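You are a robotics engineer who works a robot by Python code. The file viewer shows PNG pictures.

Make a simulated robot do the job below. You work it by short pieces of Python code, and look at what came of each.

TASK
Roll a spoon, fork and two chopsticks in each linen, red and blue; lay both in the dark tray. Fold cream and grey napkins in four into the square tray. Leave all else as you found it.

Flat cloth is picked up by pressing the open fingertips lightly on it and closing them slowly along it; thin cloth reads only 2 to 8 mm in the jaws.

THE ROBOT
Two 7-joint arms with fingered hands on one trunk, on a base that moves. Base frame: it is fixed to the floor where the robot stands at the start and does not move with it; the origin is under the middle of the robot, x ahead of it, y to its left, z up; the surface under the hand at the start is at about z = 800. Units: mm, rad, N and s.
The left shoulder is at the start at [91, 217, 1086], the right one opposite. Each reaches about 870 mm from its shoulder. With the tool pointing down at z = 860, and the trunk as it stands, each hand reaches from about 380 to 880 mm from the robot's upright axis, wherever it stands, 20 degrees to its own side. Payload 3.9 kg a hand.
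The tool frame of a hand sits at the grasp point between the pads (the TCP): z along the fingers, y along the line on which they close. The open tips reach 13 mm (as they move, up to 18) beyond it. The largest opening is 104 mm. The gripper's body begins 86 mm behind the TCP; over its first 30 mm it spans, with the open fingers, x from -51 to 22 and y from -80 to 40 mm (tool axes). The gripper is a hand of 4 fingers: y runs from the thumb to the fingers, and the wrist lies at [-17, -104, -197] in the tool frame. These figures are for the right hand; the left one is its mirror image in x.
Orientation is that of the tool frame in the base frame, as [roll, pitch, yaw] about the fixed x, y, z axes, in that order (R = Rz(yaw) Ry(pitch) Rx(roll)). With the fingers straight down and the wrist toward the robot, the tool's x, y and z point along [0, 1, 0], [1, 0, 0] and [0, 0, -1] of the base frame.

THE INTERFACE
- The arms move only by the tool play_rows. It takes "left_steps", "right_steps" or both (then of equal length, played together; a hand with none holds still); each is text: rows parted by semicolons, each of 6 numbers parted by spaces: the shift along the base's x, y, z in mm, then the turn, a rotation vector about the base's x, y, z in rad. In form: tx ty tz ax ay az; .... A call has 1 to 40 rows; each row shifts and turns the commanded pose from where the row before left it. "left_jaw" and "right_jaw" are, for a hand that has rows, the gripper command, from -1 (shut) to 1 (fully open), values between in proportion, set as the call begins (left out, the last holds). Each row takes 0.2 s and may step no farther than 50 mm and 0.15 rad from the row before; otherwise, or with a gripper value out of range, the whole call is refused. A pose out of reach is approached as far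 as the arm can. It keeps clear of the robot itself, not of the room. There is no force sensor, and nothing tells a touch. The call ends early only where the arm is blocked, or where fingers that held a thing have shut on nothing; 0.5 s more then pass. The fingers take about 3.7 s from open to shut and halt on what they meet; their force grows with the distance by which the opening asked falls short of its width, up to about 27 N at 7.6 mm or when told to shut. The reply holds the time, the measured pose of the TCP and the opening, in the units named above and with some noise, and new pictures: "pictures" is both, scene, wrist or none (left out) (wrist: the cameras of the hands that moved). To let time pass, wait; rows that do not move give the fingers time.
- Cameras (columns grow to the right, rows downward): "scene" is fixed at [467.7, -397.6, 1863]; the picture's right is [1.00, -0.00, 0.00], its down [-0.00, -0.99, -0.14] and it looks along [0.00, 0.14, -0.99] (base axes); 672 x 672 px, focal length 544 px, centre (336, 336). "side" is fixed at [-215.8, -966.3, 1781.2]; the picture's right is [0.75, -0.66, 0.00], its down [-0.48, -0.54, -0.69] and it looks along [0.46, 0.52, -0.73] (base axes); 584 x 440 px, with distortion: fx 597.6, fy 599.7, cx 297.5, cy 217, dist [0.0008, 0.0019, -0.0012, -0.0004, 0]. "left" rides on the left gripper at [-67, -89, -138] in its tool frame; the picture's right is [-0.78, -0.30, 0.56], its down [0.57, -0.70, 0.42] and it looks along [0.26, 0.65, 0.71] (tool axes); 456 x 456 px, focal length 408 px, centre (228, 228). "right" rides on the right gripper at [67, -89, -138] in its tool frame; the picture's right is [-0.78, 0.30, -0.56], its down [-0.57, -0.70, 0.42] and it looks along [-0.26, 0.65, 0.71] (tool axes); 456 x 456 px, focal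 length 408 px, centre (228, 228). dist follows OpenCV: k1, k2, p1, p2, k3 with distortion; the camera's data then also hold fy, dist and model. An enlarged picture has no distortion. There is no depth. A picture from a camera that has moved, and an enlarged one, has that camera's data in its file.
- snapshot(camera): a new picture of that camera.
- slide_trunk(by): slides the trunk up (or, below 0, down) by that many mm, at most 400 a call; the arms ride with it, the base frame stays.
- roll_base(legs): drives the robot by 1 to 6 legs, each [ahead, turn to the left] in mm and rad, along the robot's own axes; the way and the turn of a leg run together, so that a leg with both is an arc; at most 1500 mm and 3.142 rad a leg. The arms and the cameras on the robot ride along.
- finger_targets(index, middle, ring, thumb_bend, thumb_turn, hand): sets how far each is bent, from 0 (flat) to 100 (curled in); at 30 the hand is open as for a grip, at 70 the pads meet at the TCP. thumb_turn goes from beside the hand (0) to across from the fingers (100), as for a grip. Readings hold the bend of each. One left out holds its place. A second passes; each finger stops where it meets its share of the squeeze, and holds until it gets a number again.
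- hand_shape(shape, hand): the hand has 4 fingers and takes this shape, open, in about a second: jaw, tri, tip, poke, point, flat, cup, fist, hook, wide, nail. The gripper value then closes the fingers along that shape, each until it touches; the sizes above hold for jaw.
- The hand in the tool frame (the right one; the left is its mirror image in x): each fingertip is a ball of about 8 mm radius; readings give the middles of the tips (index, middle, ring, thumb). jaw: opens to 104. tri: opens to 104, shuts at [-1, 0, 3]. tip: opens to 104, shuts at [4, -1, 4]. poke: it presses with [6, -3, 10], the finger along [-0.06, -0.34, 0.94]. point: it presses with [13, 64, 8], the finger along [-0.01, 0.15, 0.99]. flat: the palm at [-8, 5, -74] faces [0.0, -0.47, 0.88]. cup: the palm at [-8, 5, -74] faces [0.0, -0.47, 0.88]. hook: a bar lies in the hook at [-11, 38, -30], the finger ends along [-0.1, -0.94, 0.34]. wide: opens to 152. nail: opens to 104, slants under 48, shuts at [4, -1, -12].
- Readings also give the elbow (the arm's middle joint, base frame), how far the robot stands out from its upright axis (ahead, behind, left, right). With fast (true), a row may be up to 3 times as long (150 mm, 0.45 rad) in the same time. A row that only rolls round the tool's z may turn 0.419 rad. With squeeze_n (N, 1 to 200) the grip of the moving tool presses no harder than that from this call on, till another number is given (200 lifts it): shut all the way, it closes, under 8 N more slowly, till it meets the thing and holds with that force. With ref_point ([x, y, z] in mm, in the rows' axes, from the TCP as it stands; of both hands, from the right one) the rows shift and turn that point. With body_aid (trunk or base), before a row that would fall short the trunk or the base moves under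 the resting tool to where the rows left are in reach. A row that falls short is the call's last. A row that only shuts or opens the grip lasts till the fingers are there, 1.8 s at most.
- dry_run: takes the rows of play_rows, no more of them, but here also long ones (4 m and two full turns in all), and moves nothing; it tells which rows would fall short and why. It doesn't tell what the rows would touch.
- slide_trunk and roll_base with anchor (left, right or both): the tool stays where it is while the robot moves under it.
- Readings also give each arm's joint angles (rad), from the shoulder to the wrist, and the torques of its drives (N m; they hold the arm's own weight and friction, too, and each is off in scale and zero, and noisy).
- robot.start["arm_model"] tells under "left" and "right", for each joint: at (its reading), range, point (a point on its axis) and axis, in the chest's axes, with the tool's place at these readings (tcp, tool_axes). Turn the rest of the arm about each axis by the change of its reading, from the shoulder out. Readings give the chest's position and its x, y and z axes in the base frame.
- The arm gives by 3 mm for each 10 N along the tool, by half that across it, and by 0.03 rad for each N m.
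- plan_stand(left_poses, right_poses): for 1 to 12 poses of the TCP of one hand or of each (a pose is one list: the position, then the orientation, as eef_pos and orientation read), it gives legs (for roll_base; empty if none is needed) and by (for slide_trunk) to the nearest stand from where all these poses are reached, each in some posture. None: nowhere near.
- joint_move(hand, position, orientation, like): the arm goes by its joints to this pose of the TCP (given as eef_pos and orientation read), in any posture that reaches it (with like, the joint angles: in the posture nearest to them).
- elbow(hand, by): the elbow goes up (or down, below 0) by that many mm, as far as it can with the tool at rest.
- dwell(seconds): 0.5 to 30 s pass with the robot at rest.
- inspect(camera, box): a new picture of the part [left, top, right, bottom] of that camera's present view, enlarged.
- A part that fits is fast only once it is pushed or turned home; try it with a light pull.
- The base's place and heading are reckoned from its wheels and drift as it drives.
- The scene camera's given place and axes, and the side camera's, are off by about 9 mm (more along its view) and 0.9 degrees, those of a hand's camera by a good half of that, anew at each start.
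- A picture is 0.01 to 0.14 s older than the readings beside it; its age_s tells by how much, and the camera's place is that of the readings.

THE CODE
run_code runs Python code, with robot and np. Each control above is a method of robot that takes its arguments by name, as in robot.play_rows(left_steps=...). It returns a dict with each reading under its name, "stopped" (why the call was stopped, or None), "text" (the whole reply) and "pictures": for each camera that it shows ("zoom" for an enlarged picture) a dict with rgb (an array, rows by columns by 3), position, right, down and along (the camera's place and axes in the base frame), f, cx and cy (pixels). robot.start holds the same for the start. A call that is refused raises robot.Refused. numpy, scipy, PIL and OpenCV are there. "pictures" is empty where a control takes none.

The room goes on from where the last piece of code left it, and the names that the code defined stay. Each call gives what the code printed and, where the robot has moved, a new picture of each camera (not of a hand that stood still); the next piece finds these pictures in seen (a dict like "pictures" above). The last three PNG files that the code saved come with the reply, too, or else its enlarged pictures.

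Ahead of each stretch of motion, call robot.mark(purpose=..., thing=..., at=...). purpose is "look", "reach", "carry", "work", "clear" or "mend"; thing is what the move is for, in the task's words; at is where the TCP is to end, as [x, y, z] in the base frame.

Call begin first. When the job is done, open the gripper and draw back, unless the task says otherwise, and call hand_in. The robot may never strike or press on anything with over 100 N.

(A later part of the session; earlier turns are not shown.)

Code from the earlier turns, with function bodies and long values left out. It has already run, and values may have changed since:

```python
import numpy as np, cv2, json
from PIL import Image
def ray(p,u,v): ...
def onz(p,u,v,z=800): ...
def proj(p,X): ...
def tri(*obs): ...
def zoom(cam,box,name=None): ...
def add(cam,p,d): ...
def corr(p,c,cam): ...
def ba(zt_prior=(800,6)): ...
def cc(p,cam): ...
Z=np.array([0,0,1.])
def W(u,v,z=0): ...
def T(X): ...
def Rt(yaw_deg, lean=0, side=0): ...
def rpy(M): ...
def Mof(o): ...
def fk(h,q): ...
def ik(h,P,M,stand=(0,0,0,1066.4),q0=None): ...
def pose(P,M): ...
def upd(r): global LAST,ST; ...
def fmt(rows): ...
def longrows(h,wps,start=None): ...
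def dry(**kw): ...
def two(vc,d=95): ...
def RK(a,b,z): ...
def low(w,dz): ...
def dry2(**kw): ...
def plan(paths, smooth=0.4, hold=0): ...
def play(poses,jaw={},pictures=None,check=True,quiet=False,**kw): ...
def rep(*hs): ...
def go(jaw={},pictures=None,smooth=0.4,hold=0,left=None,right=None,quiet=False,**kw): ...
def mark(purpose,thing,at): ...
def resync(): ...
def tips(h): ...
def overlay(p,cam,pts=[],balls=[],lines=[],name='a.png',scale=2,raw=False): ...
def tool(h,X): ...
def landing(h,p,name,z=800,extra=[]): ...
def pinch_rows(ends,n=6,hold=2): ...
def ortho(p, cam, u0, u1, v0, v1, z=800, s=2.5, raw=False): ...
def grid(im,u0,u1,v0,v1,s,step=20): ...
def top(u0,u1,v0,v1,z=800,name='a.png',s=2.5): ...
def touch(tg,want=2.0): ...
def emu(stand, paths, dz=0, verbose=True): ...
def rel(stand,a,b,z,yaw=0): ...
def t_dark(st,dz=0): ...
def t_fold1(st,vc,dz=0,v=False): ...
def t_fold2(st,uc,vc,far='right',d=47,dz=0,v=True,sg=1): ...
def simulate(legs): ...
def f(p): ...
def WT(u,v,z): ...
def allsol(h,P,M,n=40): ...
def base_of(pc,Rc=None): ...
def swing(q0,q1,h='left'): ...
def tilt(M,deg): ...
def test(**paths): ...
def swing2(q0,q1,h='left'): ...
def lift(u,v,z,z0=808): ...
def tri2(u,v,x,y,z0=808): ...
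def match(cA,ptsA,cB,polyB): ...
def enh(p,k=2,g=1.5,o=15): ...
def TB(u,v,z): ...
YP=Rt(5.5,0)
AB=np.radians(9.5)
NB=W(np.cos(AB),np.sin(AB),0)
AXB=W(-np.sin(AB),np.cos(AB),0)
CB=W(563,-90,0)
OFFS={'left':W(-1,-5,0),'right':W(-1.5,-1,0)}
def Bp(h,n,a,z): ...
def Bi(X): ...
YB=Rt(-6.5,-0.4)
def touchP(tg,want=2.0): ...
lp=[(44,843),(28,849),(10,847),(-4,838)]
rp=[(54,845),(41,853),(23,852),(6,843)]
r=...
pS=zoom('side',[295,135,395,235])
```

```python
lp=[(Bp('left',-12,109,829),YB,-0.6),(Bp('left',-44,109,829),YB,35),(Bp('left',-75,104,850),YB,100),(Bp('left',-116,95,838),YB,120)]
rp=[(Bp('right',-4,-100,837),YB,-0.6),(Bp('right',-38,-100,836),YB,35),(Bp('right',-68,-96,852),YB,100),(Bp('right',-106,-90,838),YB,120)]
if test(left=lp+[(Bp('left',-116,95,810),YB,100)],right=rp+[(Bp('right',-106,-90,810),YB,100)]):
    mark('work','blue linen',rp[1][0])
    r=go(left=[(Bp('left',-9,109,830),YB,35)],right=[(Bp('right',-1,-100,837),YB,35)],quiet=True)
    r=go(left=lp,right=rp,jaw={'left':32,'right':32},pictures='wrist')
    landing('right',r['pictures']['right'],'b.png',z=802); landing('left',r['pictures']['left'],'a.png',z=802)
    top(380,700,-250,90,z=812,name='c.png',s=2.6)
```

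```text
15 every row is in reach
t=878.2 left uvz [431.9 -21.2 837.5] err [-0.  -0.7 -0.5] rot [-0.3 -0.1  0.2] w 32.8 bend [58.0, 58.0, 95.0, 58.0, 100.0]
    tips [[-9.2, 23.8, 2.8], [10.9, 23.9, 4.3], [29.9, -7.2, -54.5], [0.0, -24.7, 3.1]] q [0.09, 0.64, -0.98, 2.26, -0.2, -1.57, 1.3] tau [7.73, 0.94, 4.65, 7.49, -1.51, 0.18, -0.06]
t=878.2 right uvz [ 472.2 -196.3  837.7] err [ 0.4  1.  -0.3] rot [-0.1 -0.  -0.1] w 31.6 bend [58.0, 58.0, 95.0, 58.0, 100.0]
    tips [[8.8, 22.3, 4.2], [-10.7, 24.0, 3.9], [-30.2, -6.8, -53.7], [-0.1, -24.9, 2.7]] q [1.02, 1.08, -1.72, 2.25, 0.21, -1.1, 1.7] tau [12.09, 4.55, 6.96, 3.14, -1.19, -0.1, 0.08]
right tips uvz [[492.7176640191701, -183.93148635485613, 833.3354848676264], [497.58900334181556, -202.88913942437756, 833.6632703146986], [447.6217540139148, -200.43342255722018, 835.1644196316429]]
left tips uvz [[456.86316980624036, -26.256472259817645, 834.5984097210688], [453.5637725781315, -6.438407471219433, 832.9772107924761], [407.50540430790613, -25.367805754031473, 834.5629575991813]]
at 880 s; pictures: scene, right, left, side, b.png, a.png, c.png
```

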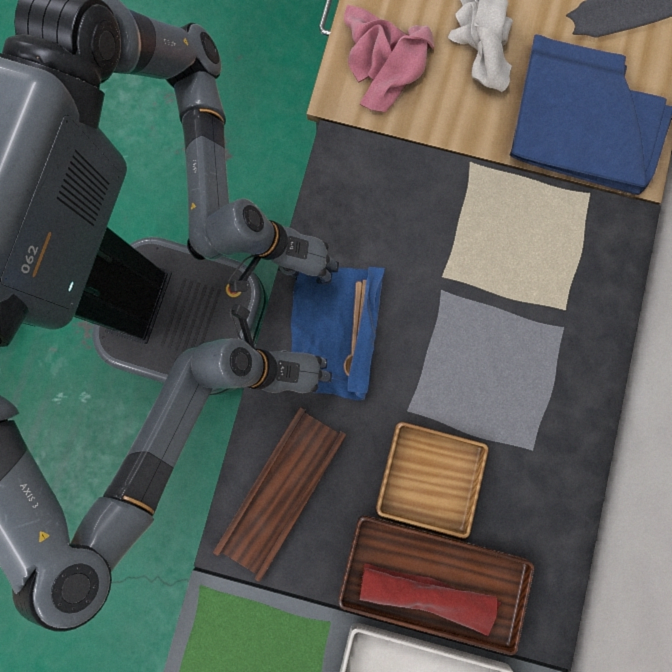

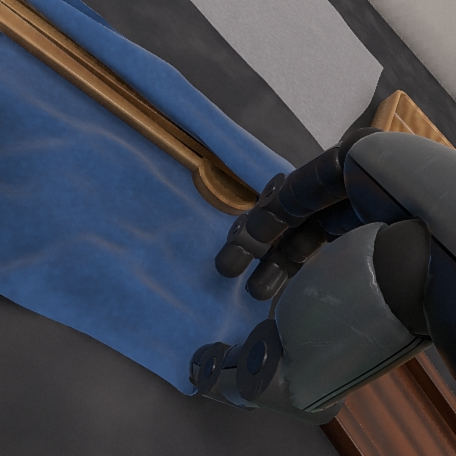

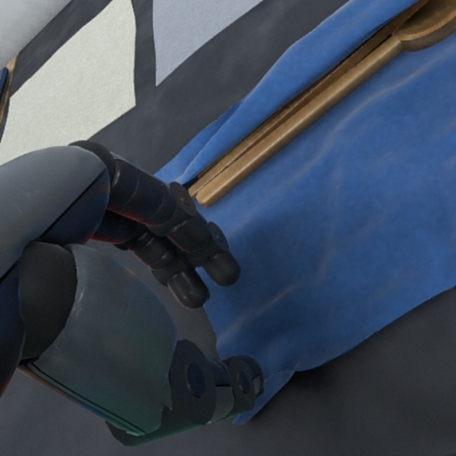

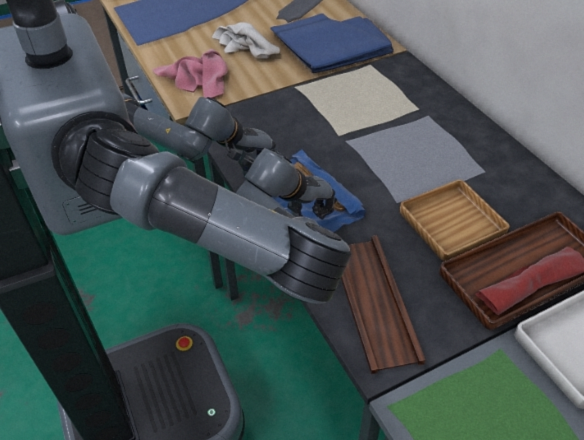

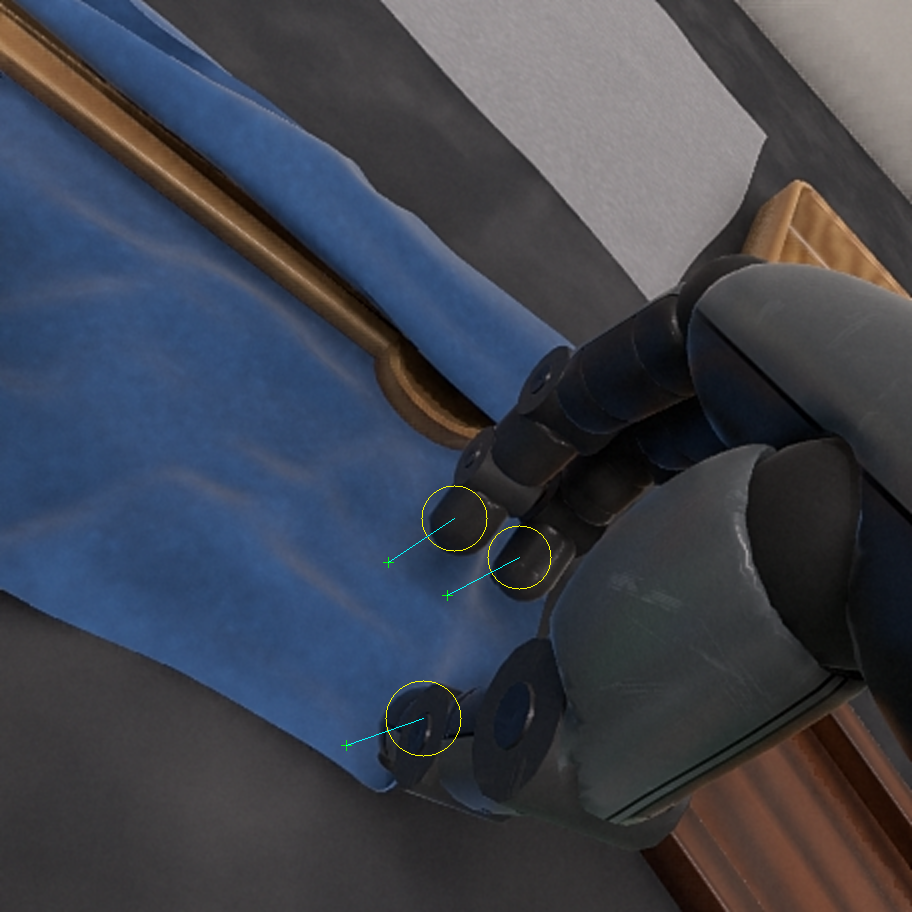

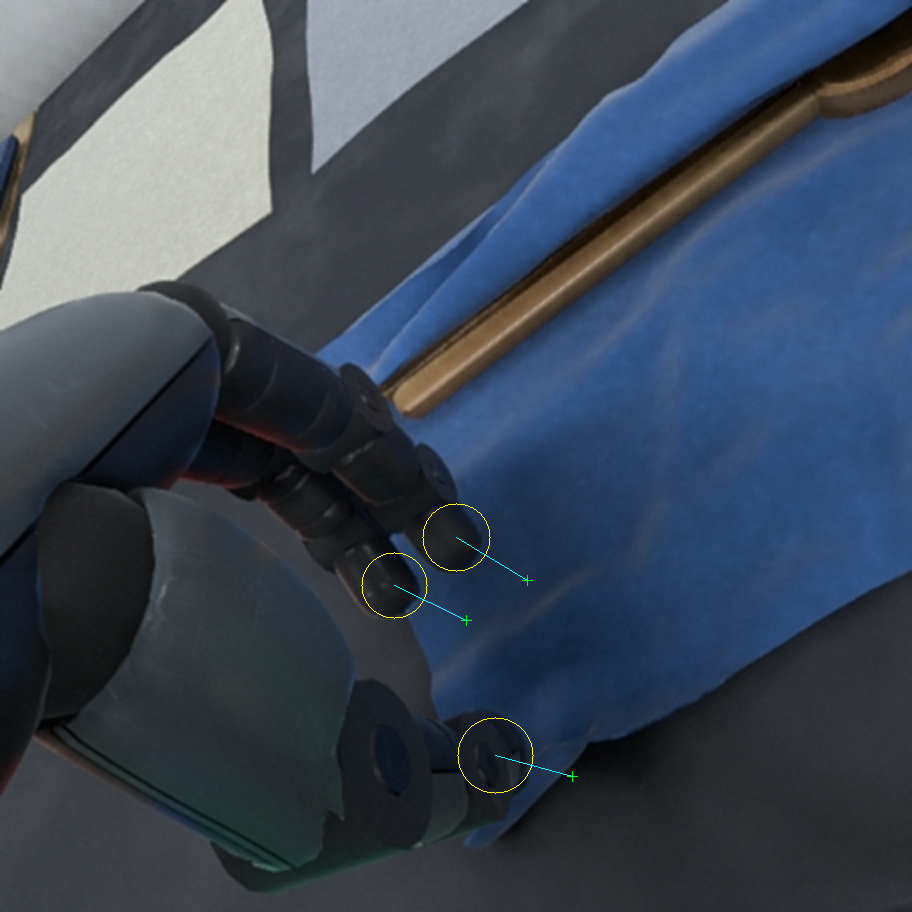

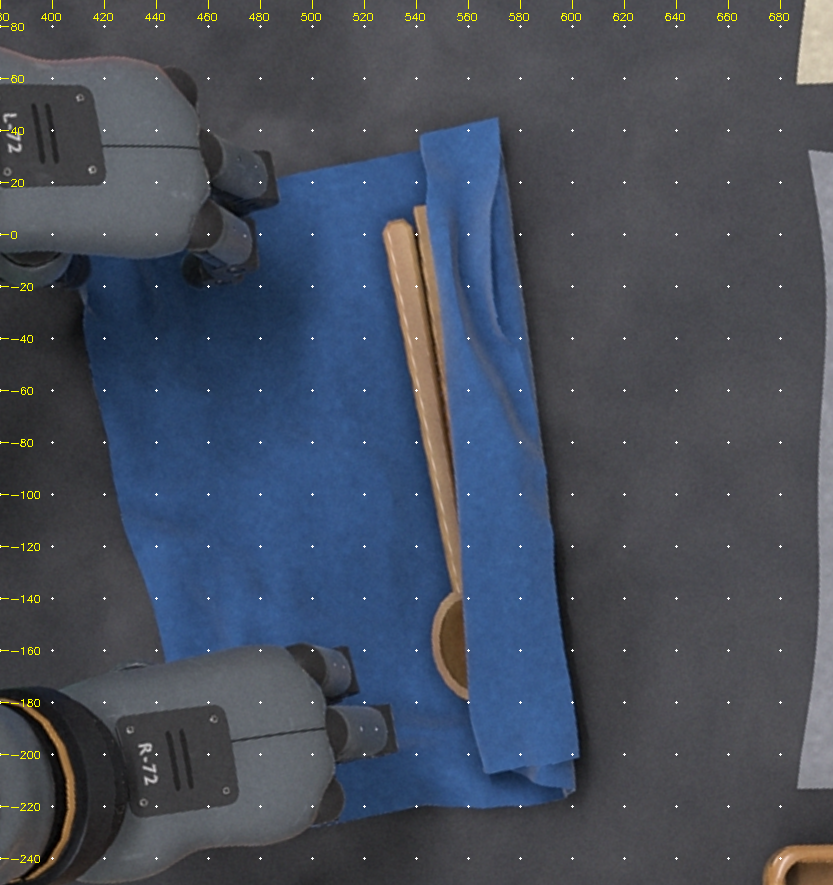

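```python
pL=zoom('left',[200,316,340,456]); cL=cc(pL,'left'); Image.fromarray(enh(pL,2,1.7,5)).save('a.png')
pR=zoom('right',[140,310,286,456]); cR=cc(pR,'right'); Image.fromarray(enh(pR,2,1.7,5)).save('b.png')
pS=zoom('side',[240,150,340,245]); Image.fromarray(enh(pS,2,1.4,5)).save('c.png')
```

```text
at 880 s; pictures: a.png, b.png, c.png
```

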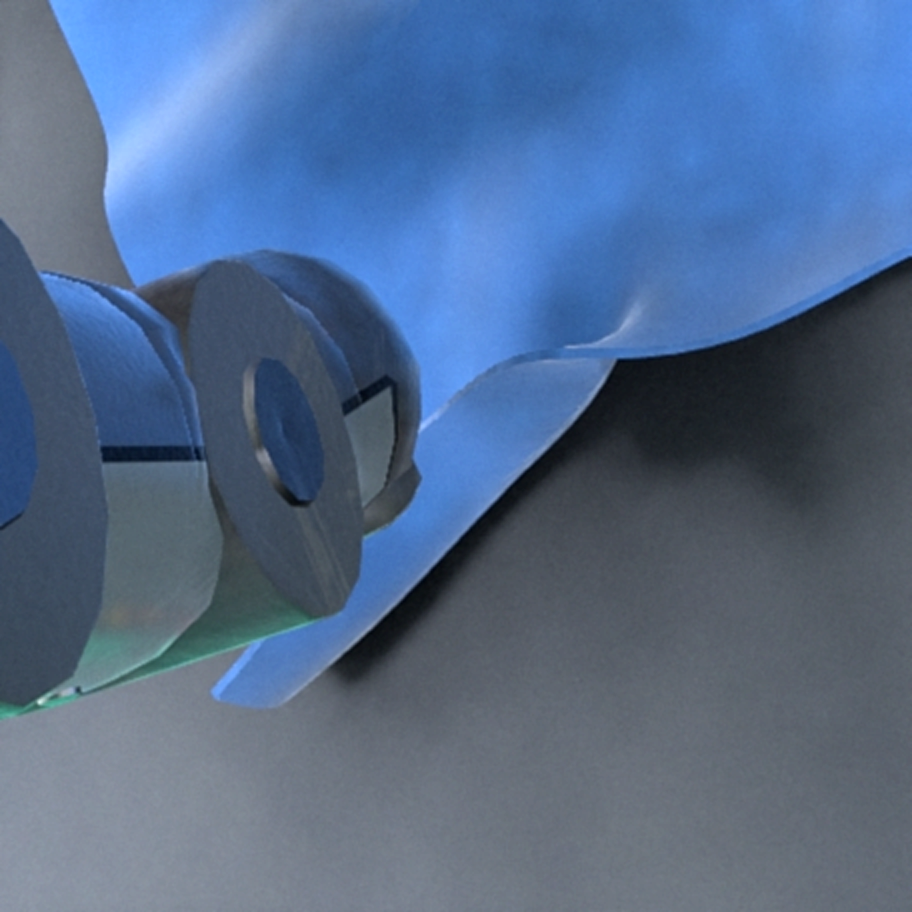

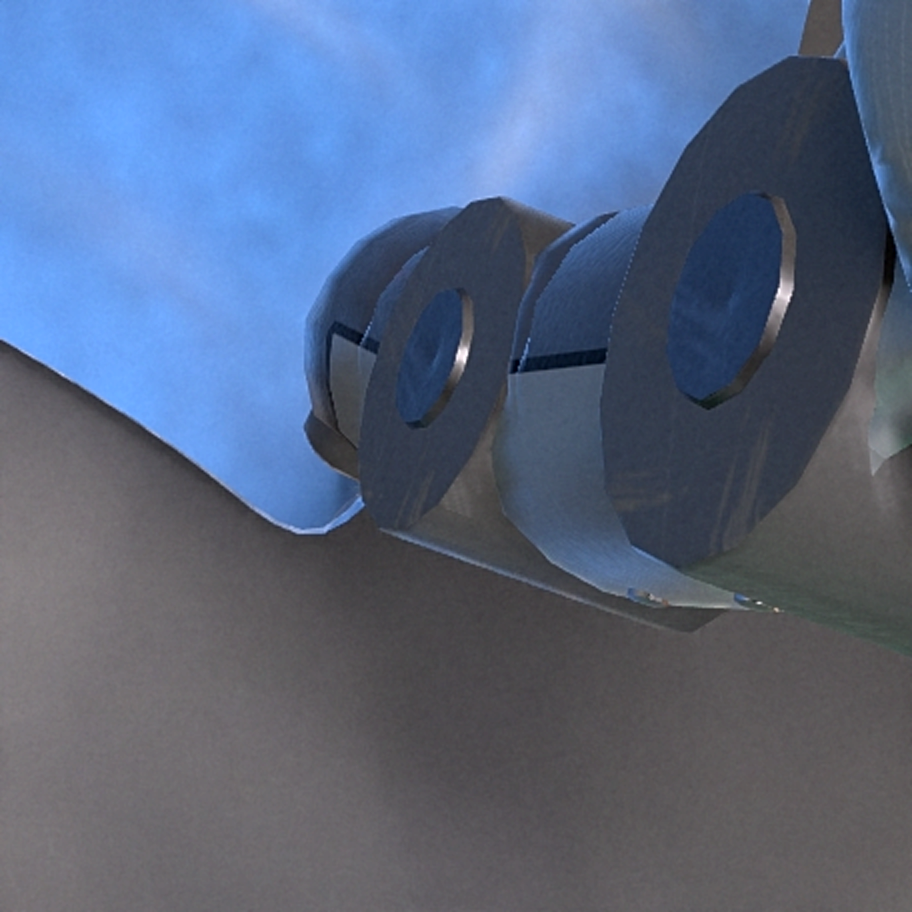

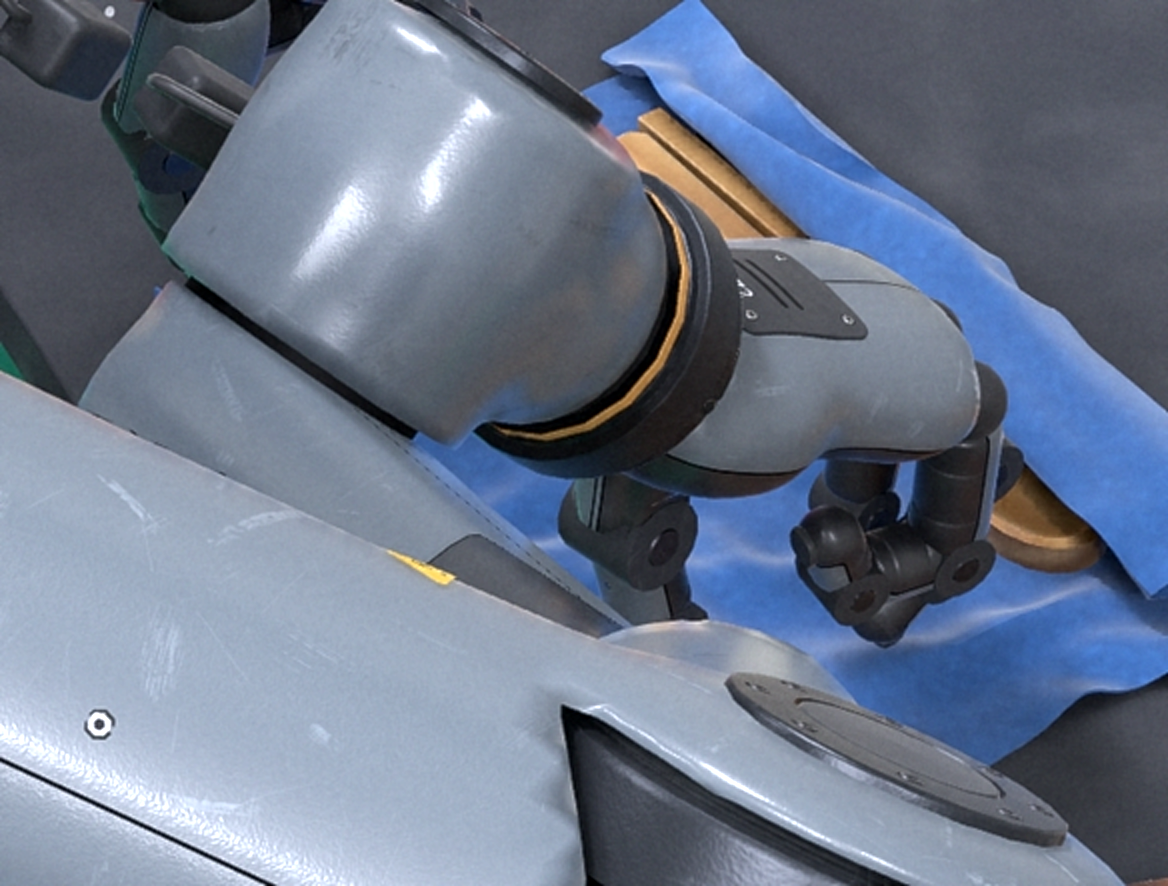

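```python
YBl=Rt(-3,-0.4)
lp=[(W(408,-19,836),YBl,80),(W(405.5,-18.5,826),YBl,50),(W(405.5,-18.5,815),YBl,30)]
rp=[(W(458,-216,839),YB,80),(W(456,-217,828),YB,50),(W(456,-217,815),YB,30)]
if test(left=lp,right=rp):
    mark('reach','blue linen',rp[-1][0])
    r=go(left=lp,right=rp,pictures='wrist',quiet=True)
    a=np.hstack([enh(r['pictures'][h],1,1.4,5) for h in('left','right')])
    r=play(pinch_rows({'left':NB*1,'right':NB*2},n=4,hold=2),jaw={'left':0,'right':0},squeeze_n=16,check=False)
    mark('work','blue linen',W(466,-216,838))
    r=go(left=[(W(408,-18,826),YBl,35),(W(414,-17,838),YBl,45)],right=[(W(459,-217,826),YB,35),(W(465,-216,838),YB,45)],pictures='wrist')
    Image.fromarray(np.vstack([a,np.hstack([enh(r['pictures'][h],1,1.4,5) for h in('left','right')])])).resize((1200,1200),Image.LANCZOS).save('a.png')
    top(380,700,-250,90,z=810,name='c.png',s=2.6)
```

```text
7 every row is in reach
t=885.4 left uvz [405.7 -18.7 815.7] err [-0.8 -0.4  0.7] rot [-0.2  0.  -0.2] w 0.0 bend [70.0, 71.0, 100.0, 70.0, 100.0]
    tips [[-7.2, 5.0, 4.2], [10.8, 0.8, 4.5], [29.5, -4.8, -64.1], [-0.1, -3.6, 3.7]] q [0.01, 0.64, -1.03, 2.24, -0.3, -1.56, 1.38] tau [5.66, 0.5, 3.45, 6.92, -1.23, 0.01, -0.01]
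t=885.4 right uvz [ 457.8 -215.9  815. ] err [-0.1  0.8  0. ] rot [ 0.  -0.  -0.1] w 0.0 bend [69.0, 72.0, 100.0, 70.0, 100.0]
    tips [[7.6, 5.9, 4.7], [-10.0, 0.3, 4.1], [-29.7, -5.0, -64.6], [0.2, -1.8, 2.8]] q [0.94, 1.12, -1.74, 2.24, 0.11, -1.05, 1.71] tau [10.83, 4.29, 6.5, 3.84, -1.17, -0.12, 0.16]
t=887.1 left uvz [413.4 -17.1 838.1] err [-0.6 -0.1  0.1] rot [-0.2  0.  -0.2] w 0.0 bend [70.0, 71.0, 100.0, 70.0, 100.0]
    tips [[-7.2, 5.0, 4.2], [10.8, 0.8, 4.5], [29.5, -4.8, -64.1], [0.3, -3.0, 2.6]] q [0.04, 0.63, -1.0, 2.29, -0.26, -1.61, 1.34] tau [6.8, -0.5, 3.63, 7.37, -1.63, 0.16, 0.03]
t=887.1 right uvz [ 465.3 -215.8  837.7] err [ 0.3  0.2 -0.3] rot [ 0.  -0.  -0.1] w 0.0 bend [70.0, 71.0, 98.0, 70.0, 100.0]
    tips [[6.7, 6.2, 4.1], [-10.8, 2.8, 2.0], [-30.4, -7.4, -57.9], [0.2, -5.8, 3.2]] q [1.0, 1.15, -1.73, 2.29, 0.18, -1.06, 1.69] tau [11.03, 4.06, 6.56, 3.01, -1.22, -0.1, 0.14]
at 887 s; pictures: scene, right, left, side, a.png, c.png
```

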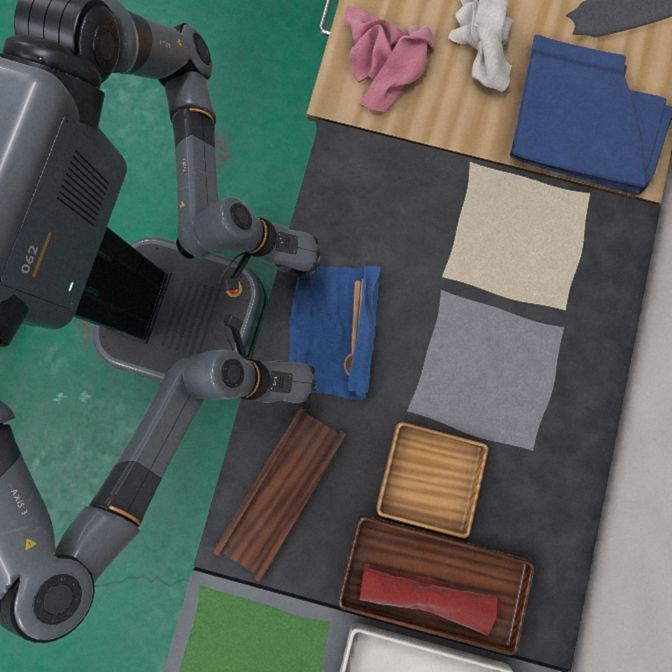

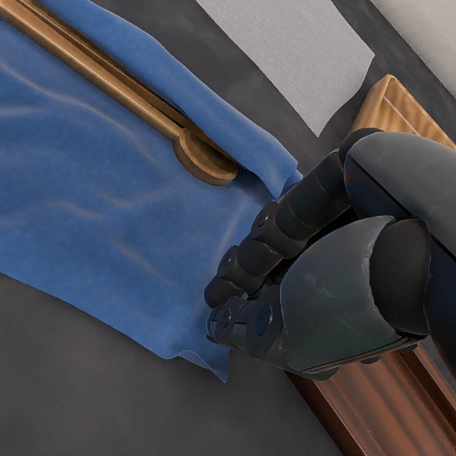

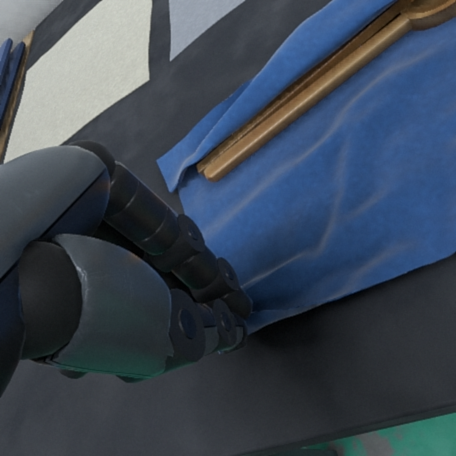

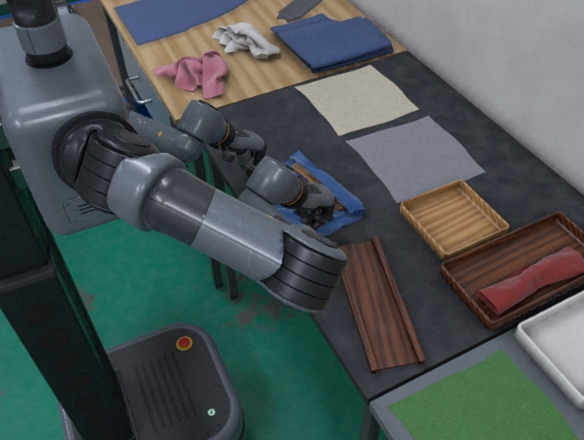

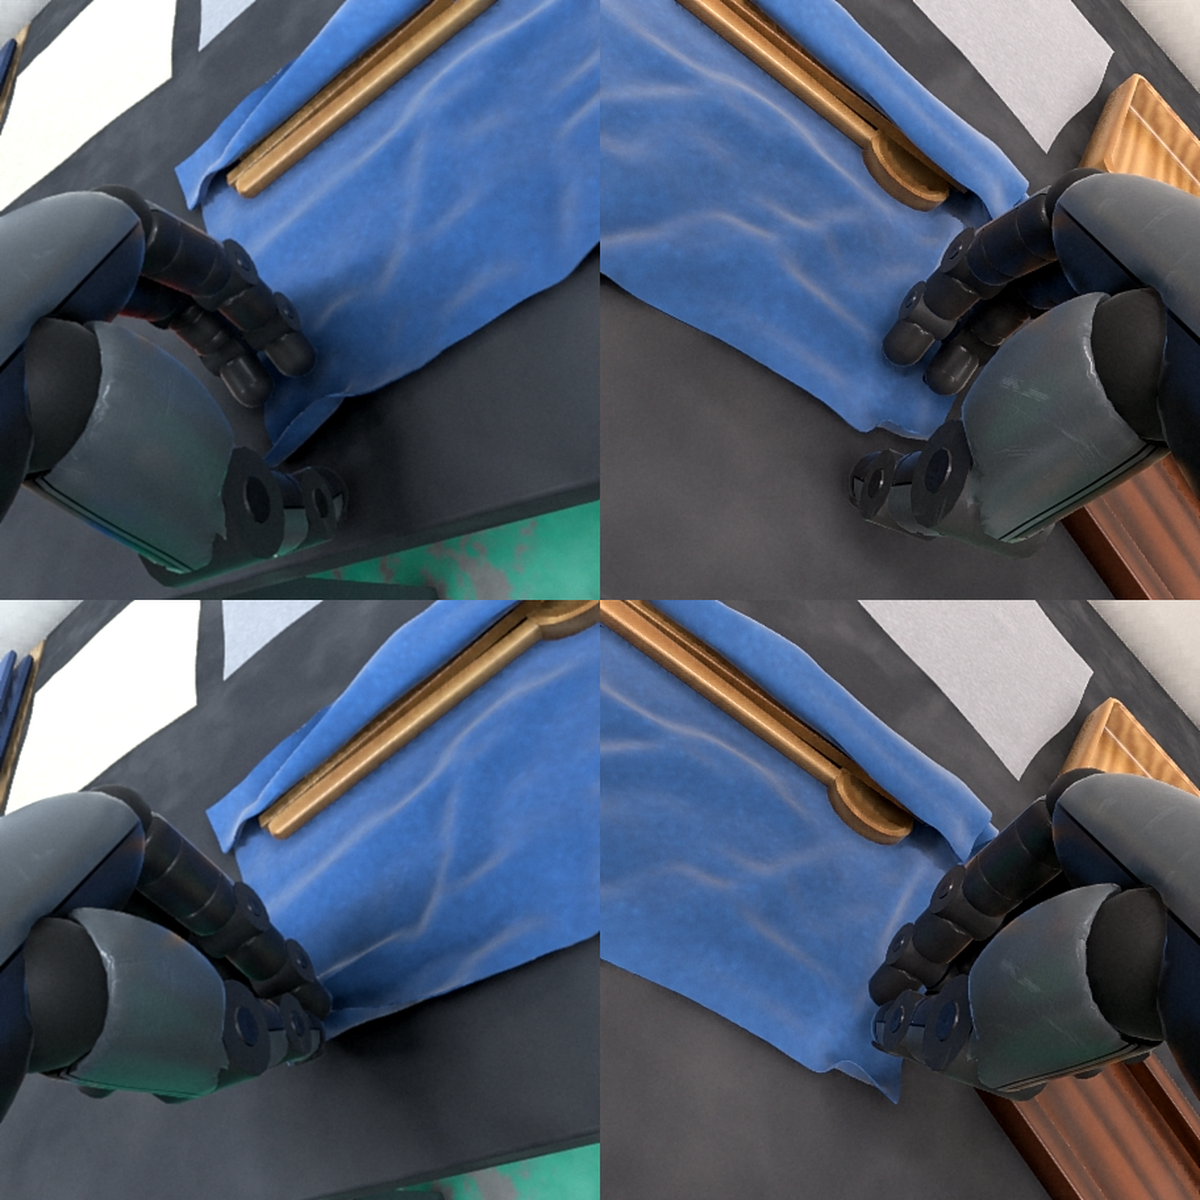

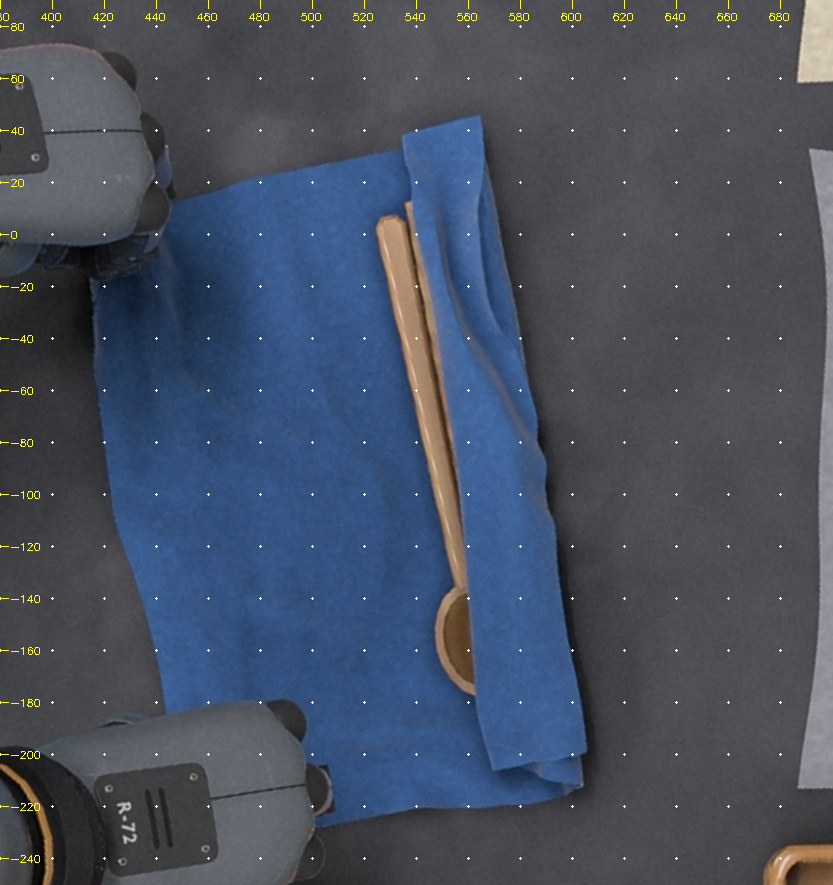

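```python
pR=zoom('right',[130,290,260,420]); Image.fromarray(enh(pR,2,1.7,5)).save('a.png')
ims=[]
for z in (802,808,814):
    im,_,_=ortho(pR,'right',430,490,-245,-180,z,7); ims.append(grid(np.clip(im*1.5,0,255).astype(np.uint8),430,490,-245,-180,7))
Image.fromarray(np.hstack(ims)).save('b.png')
```

```text
at 887 s; pictures: a.png, b.png
```

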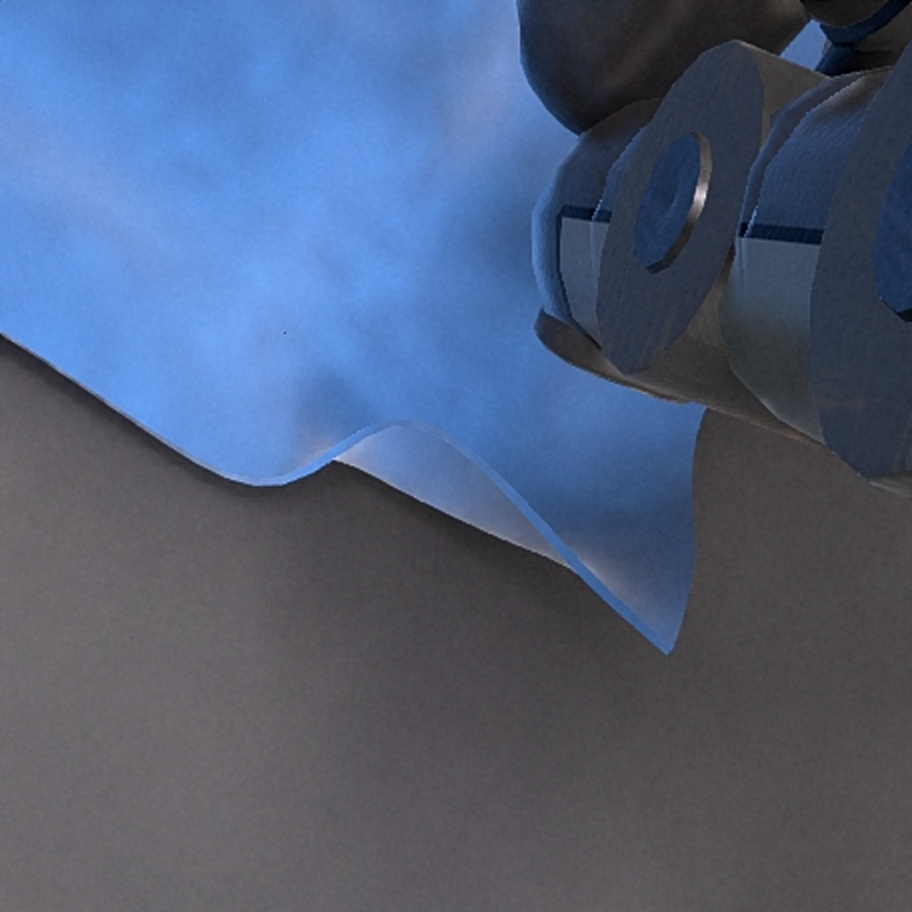

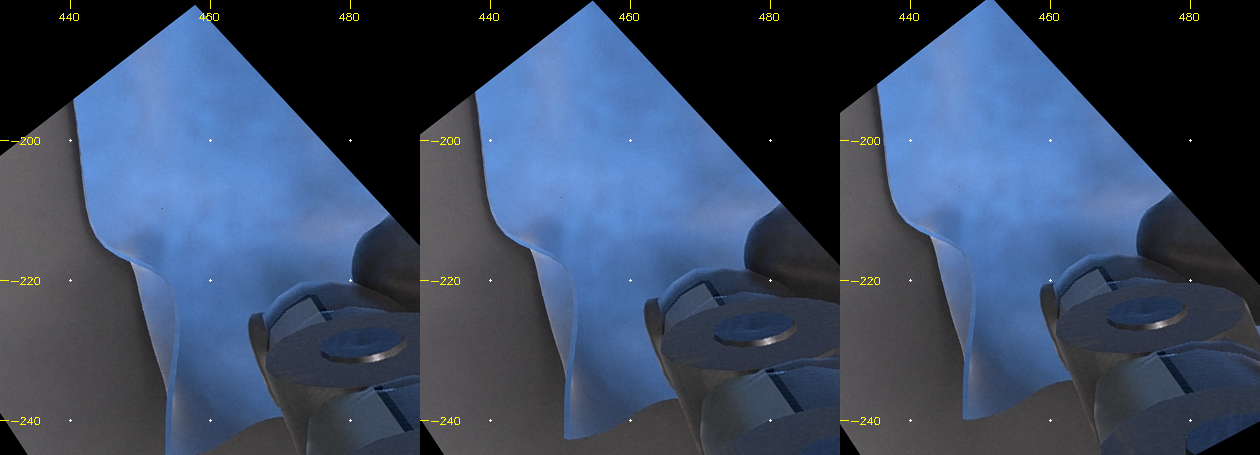

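```python
mark('mend','blue linen',W(447,-228,811))
r=go(right=[(W(450,-227,834),YB,-1.0)],jaw={'right':24},quiet=True)
touch({'right':(447,-228,810.3,YB)},want=1.6)
r=play(pinch_rows({'right':NB*7},n=4,hold=2),jaw={'right':0},squeeze_n=16,check=False)
mark('work','blue linen',W(463,-225,838))
r=go(right=[(W(456,-226,824),YB,35),(W(463,-225,838),YB,45)],pictures='wrist')
pL=robot.snapshot(camera='left')['pictures']['left']
Image.fromarray(np.hstack([enh(p,1,1.4,5) for p in(pL,r['pictures']['right'])])).resize((1596,798),Image.LANCZOS).save('a.png')
top(380,700,-250,90,z=810,name='c.png',s=2.6)
```

```text
give {'right': 0.9} {'right': 810.3}
give {'right': 1.7} {'right': 809.1}
t=892.7 right uvz [ 454.  -225.4  811.4] err [0.1 1.5 2.3] rot [ 0.1 -0.  -0.1] w 0.0 bend [70.0, 71.0, 95.0, 70.0, 100.0]
    tips [[7.6, 5.6, 4.6], [-10.9, 2.1, 4.2], [-29.4, -8.3, -54.3], [0.5, -8.9, 2.4]] q [0.94, 1.15, -1.77, 2.25, 0.08, -1.02, 1.73] tau [9.2, 4.45, 4.03, 2.87, -0.33, -0.14, 0.11]
t=894.5 right uvz [ 463.3 -224.4  838.1] err [0.3 0.6 0.1] rot [ 0.  -0.  -0.2] w 0.0 bend [70.0, 72.0, 100.0, 70.0, 100.0]
    tips [[7.5, 4.7, 4.9], [-11.3, -0.5, 4.1], [-30.2, -4.6, -65.1], [-0.5, -5.5, 3.6]] q [0.99, 1.18, -1.73, 2.3, 0.16, -1.04, 1.69] tau [11.18, 4.48, 6.57, 3.45, -1.12, -0.06, 0.09]
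at 896 s; pictures: scene, right, side, a.png, c.png
```

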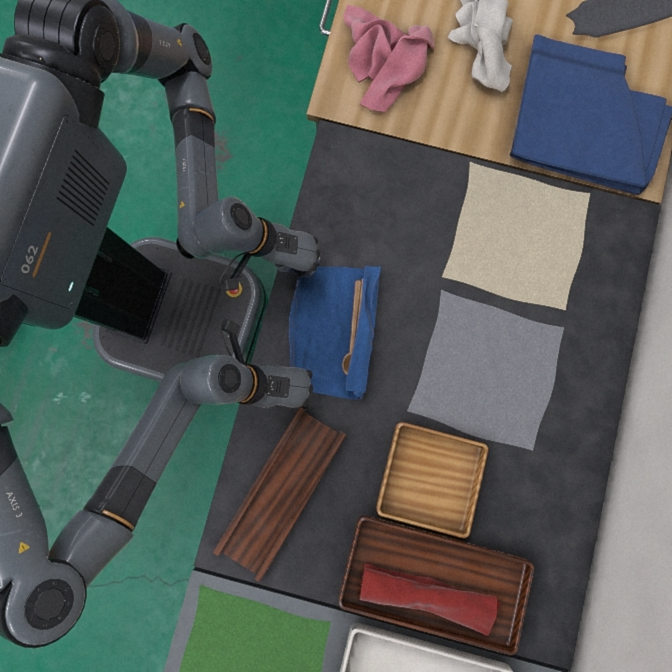

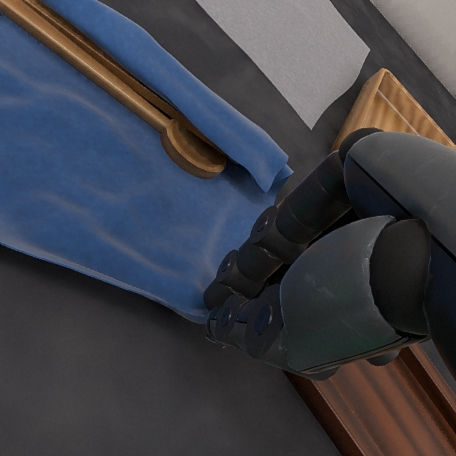

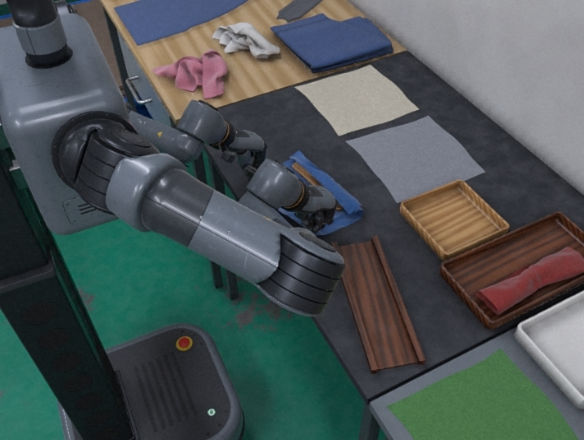

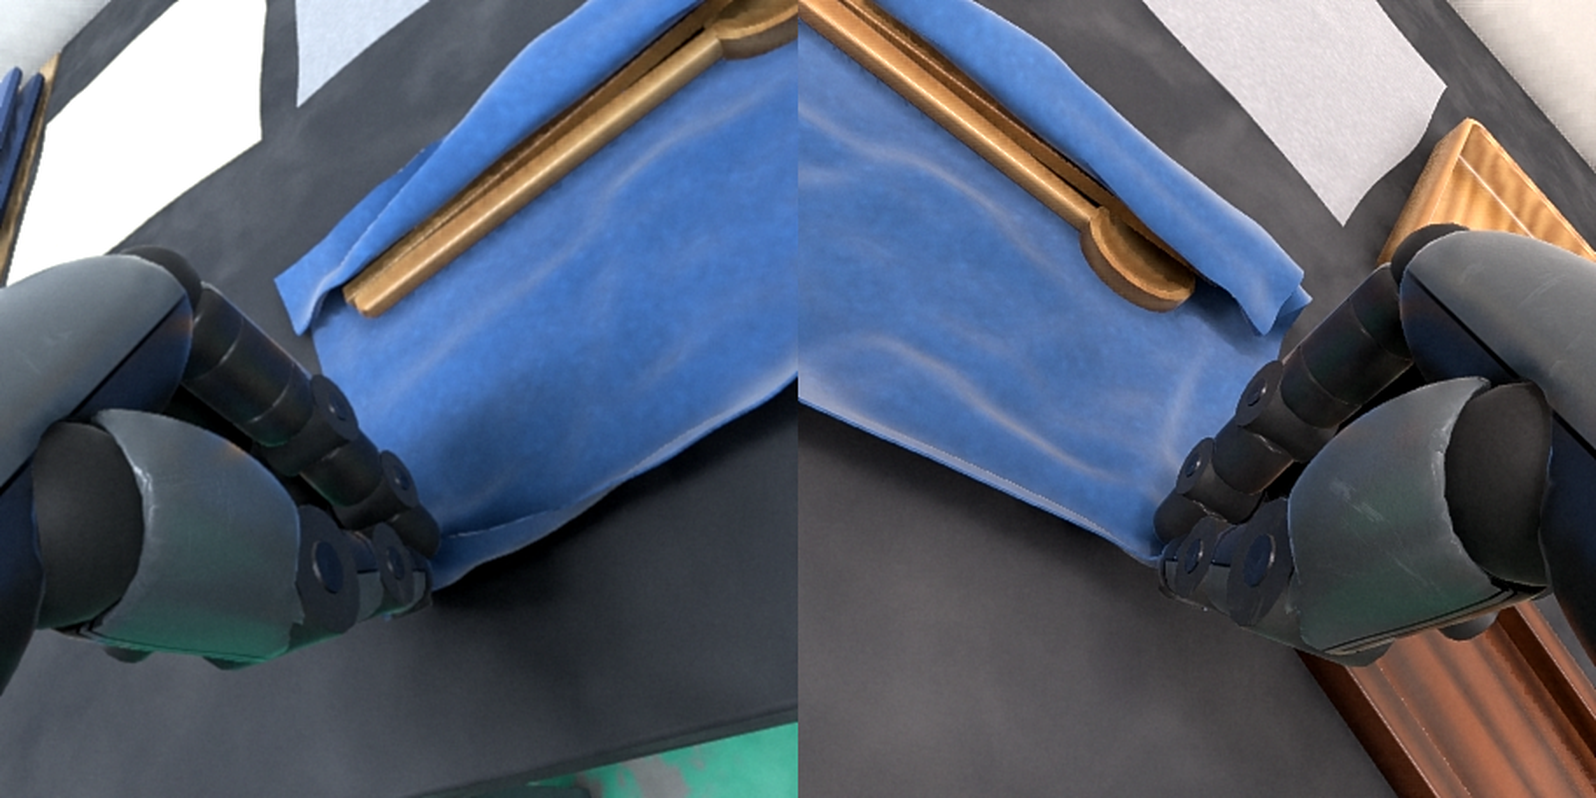

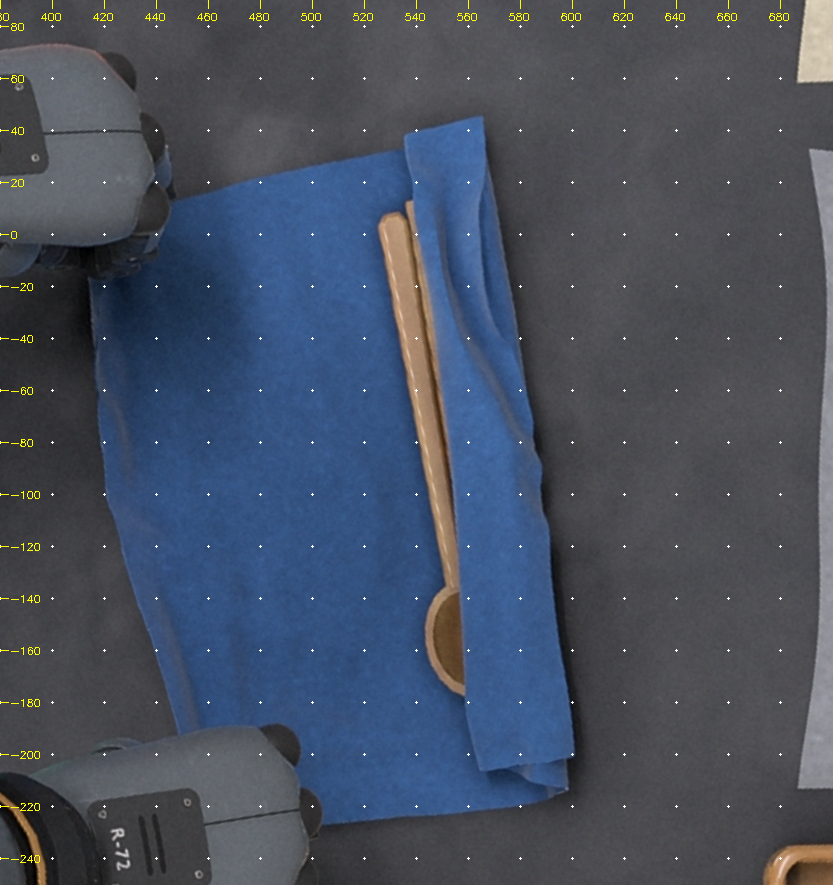

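```python
lp=[(-124,868,103),(-104,896,104),(-55,929,105),(-10,937,105),(38,919,105),(74,886,105)]
rp=[(-113,860,-115),(-99,881,-116),(-59,909,-116),(-21,918,-116),(22,903,-116),(50,876,-116)]
L=[(Bp('left',n,a,z),YB,80) for n,z,a in lp]; Rr=[(Bp('right',n,a,z),YB,80) for n,z,a in rp]
if test(left=L+[(Bp('left',92,105,820),YB,60),(Bp('left',115,105,820),YB,60)],right=Rr+[(Bp('right',60,-116,820),YB,60),(Bp('right',85,-116,820),YB,60)]):
    mark('work','blue linen',Rr[-1][0])
    r=go(left=L,right=Rr,pictures='wrist',squeeze_n=14)
    Image.fromarray(np.hstack([enh(r['pictures'][h],1,1.4,5) for h in('left','right')])).resize((1596,798),Image.LANCZOS).save('a.png')
    pS=zoom('side',[285,115,405,235]); Image.fromarray(enh(pS,2,1.3,5)).save('b.png')
    top(440,720,-250,90,z=815,name='c.png',s=2.6)
```

```text
27 every row is in reach
t=900.6 left uvz [617.7  20.1 886. ] err [ 0.  -0.6  0. ] rot [-0.   0.1 -0.1] w 0.0 bend [70.0, 71.0, 100.0, 70.0, 100.0]
    tips [[-7.2, 5.0, 4.2], [10.8, 0.8, 4.5], [29.5, -4.8, -64.1], [0.3, -3.0, 2.6]] q [0.45, 0.55, -0.68, 1.85, 0.18, -1.47, 1.03] tau [13.71, 2.04, 6.76, 6.54, -1.65, 0.38, 0.03]
t=900.6 right uvz [ 630.  -196.7  876.5] err [0.1 0.5 0.5] rot [-0.3 -0.1 -0.1] w 0.0 bend [70.0, 73.0, 100.0, 70.0, 100.0]
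    tips [[6.8, 5.1, 4.6], [-10.9, -3.2, 2.9], [-30.2, -4.6, -65.1], [0.4, -4.0, 2.8]] q [1.22, 0.93, -1.61, 1.83, 0.63, -0.9, 1.4] tau [16.02, 4.27, 8.88, 0.06, -1.21, 0.16, 0.19]
at 901 s; pictures: scene, right, left, side, a.png, b.png, c.png
```

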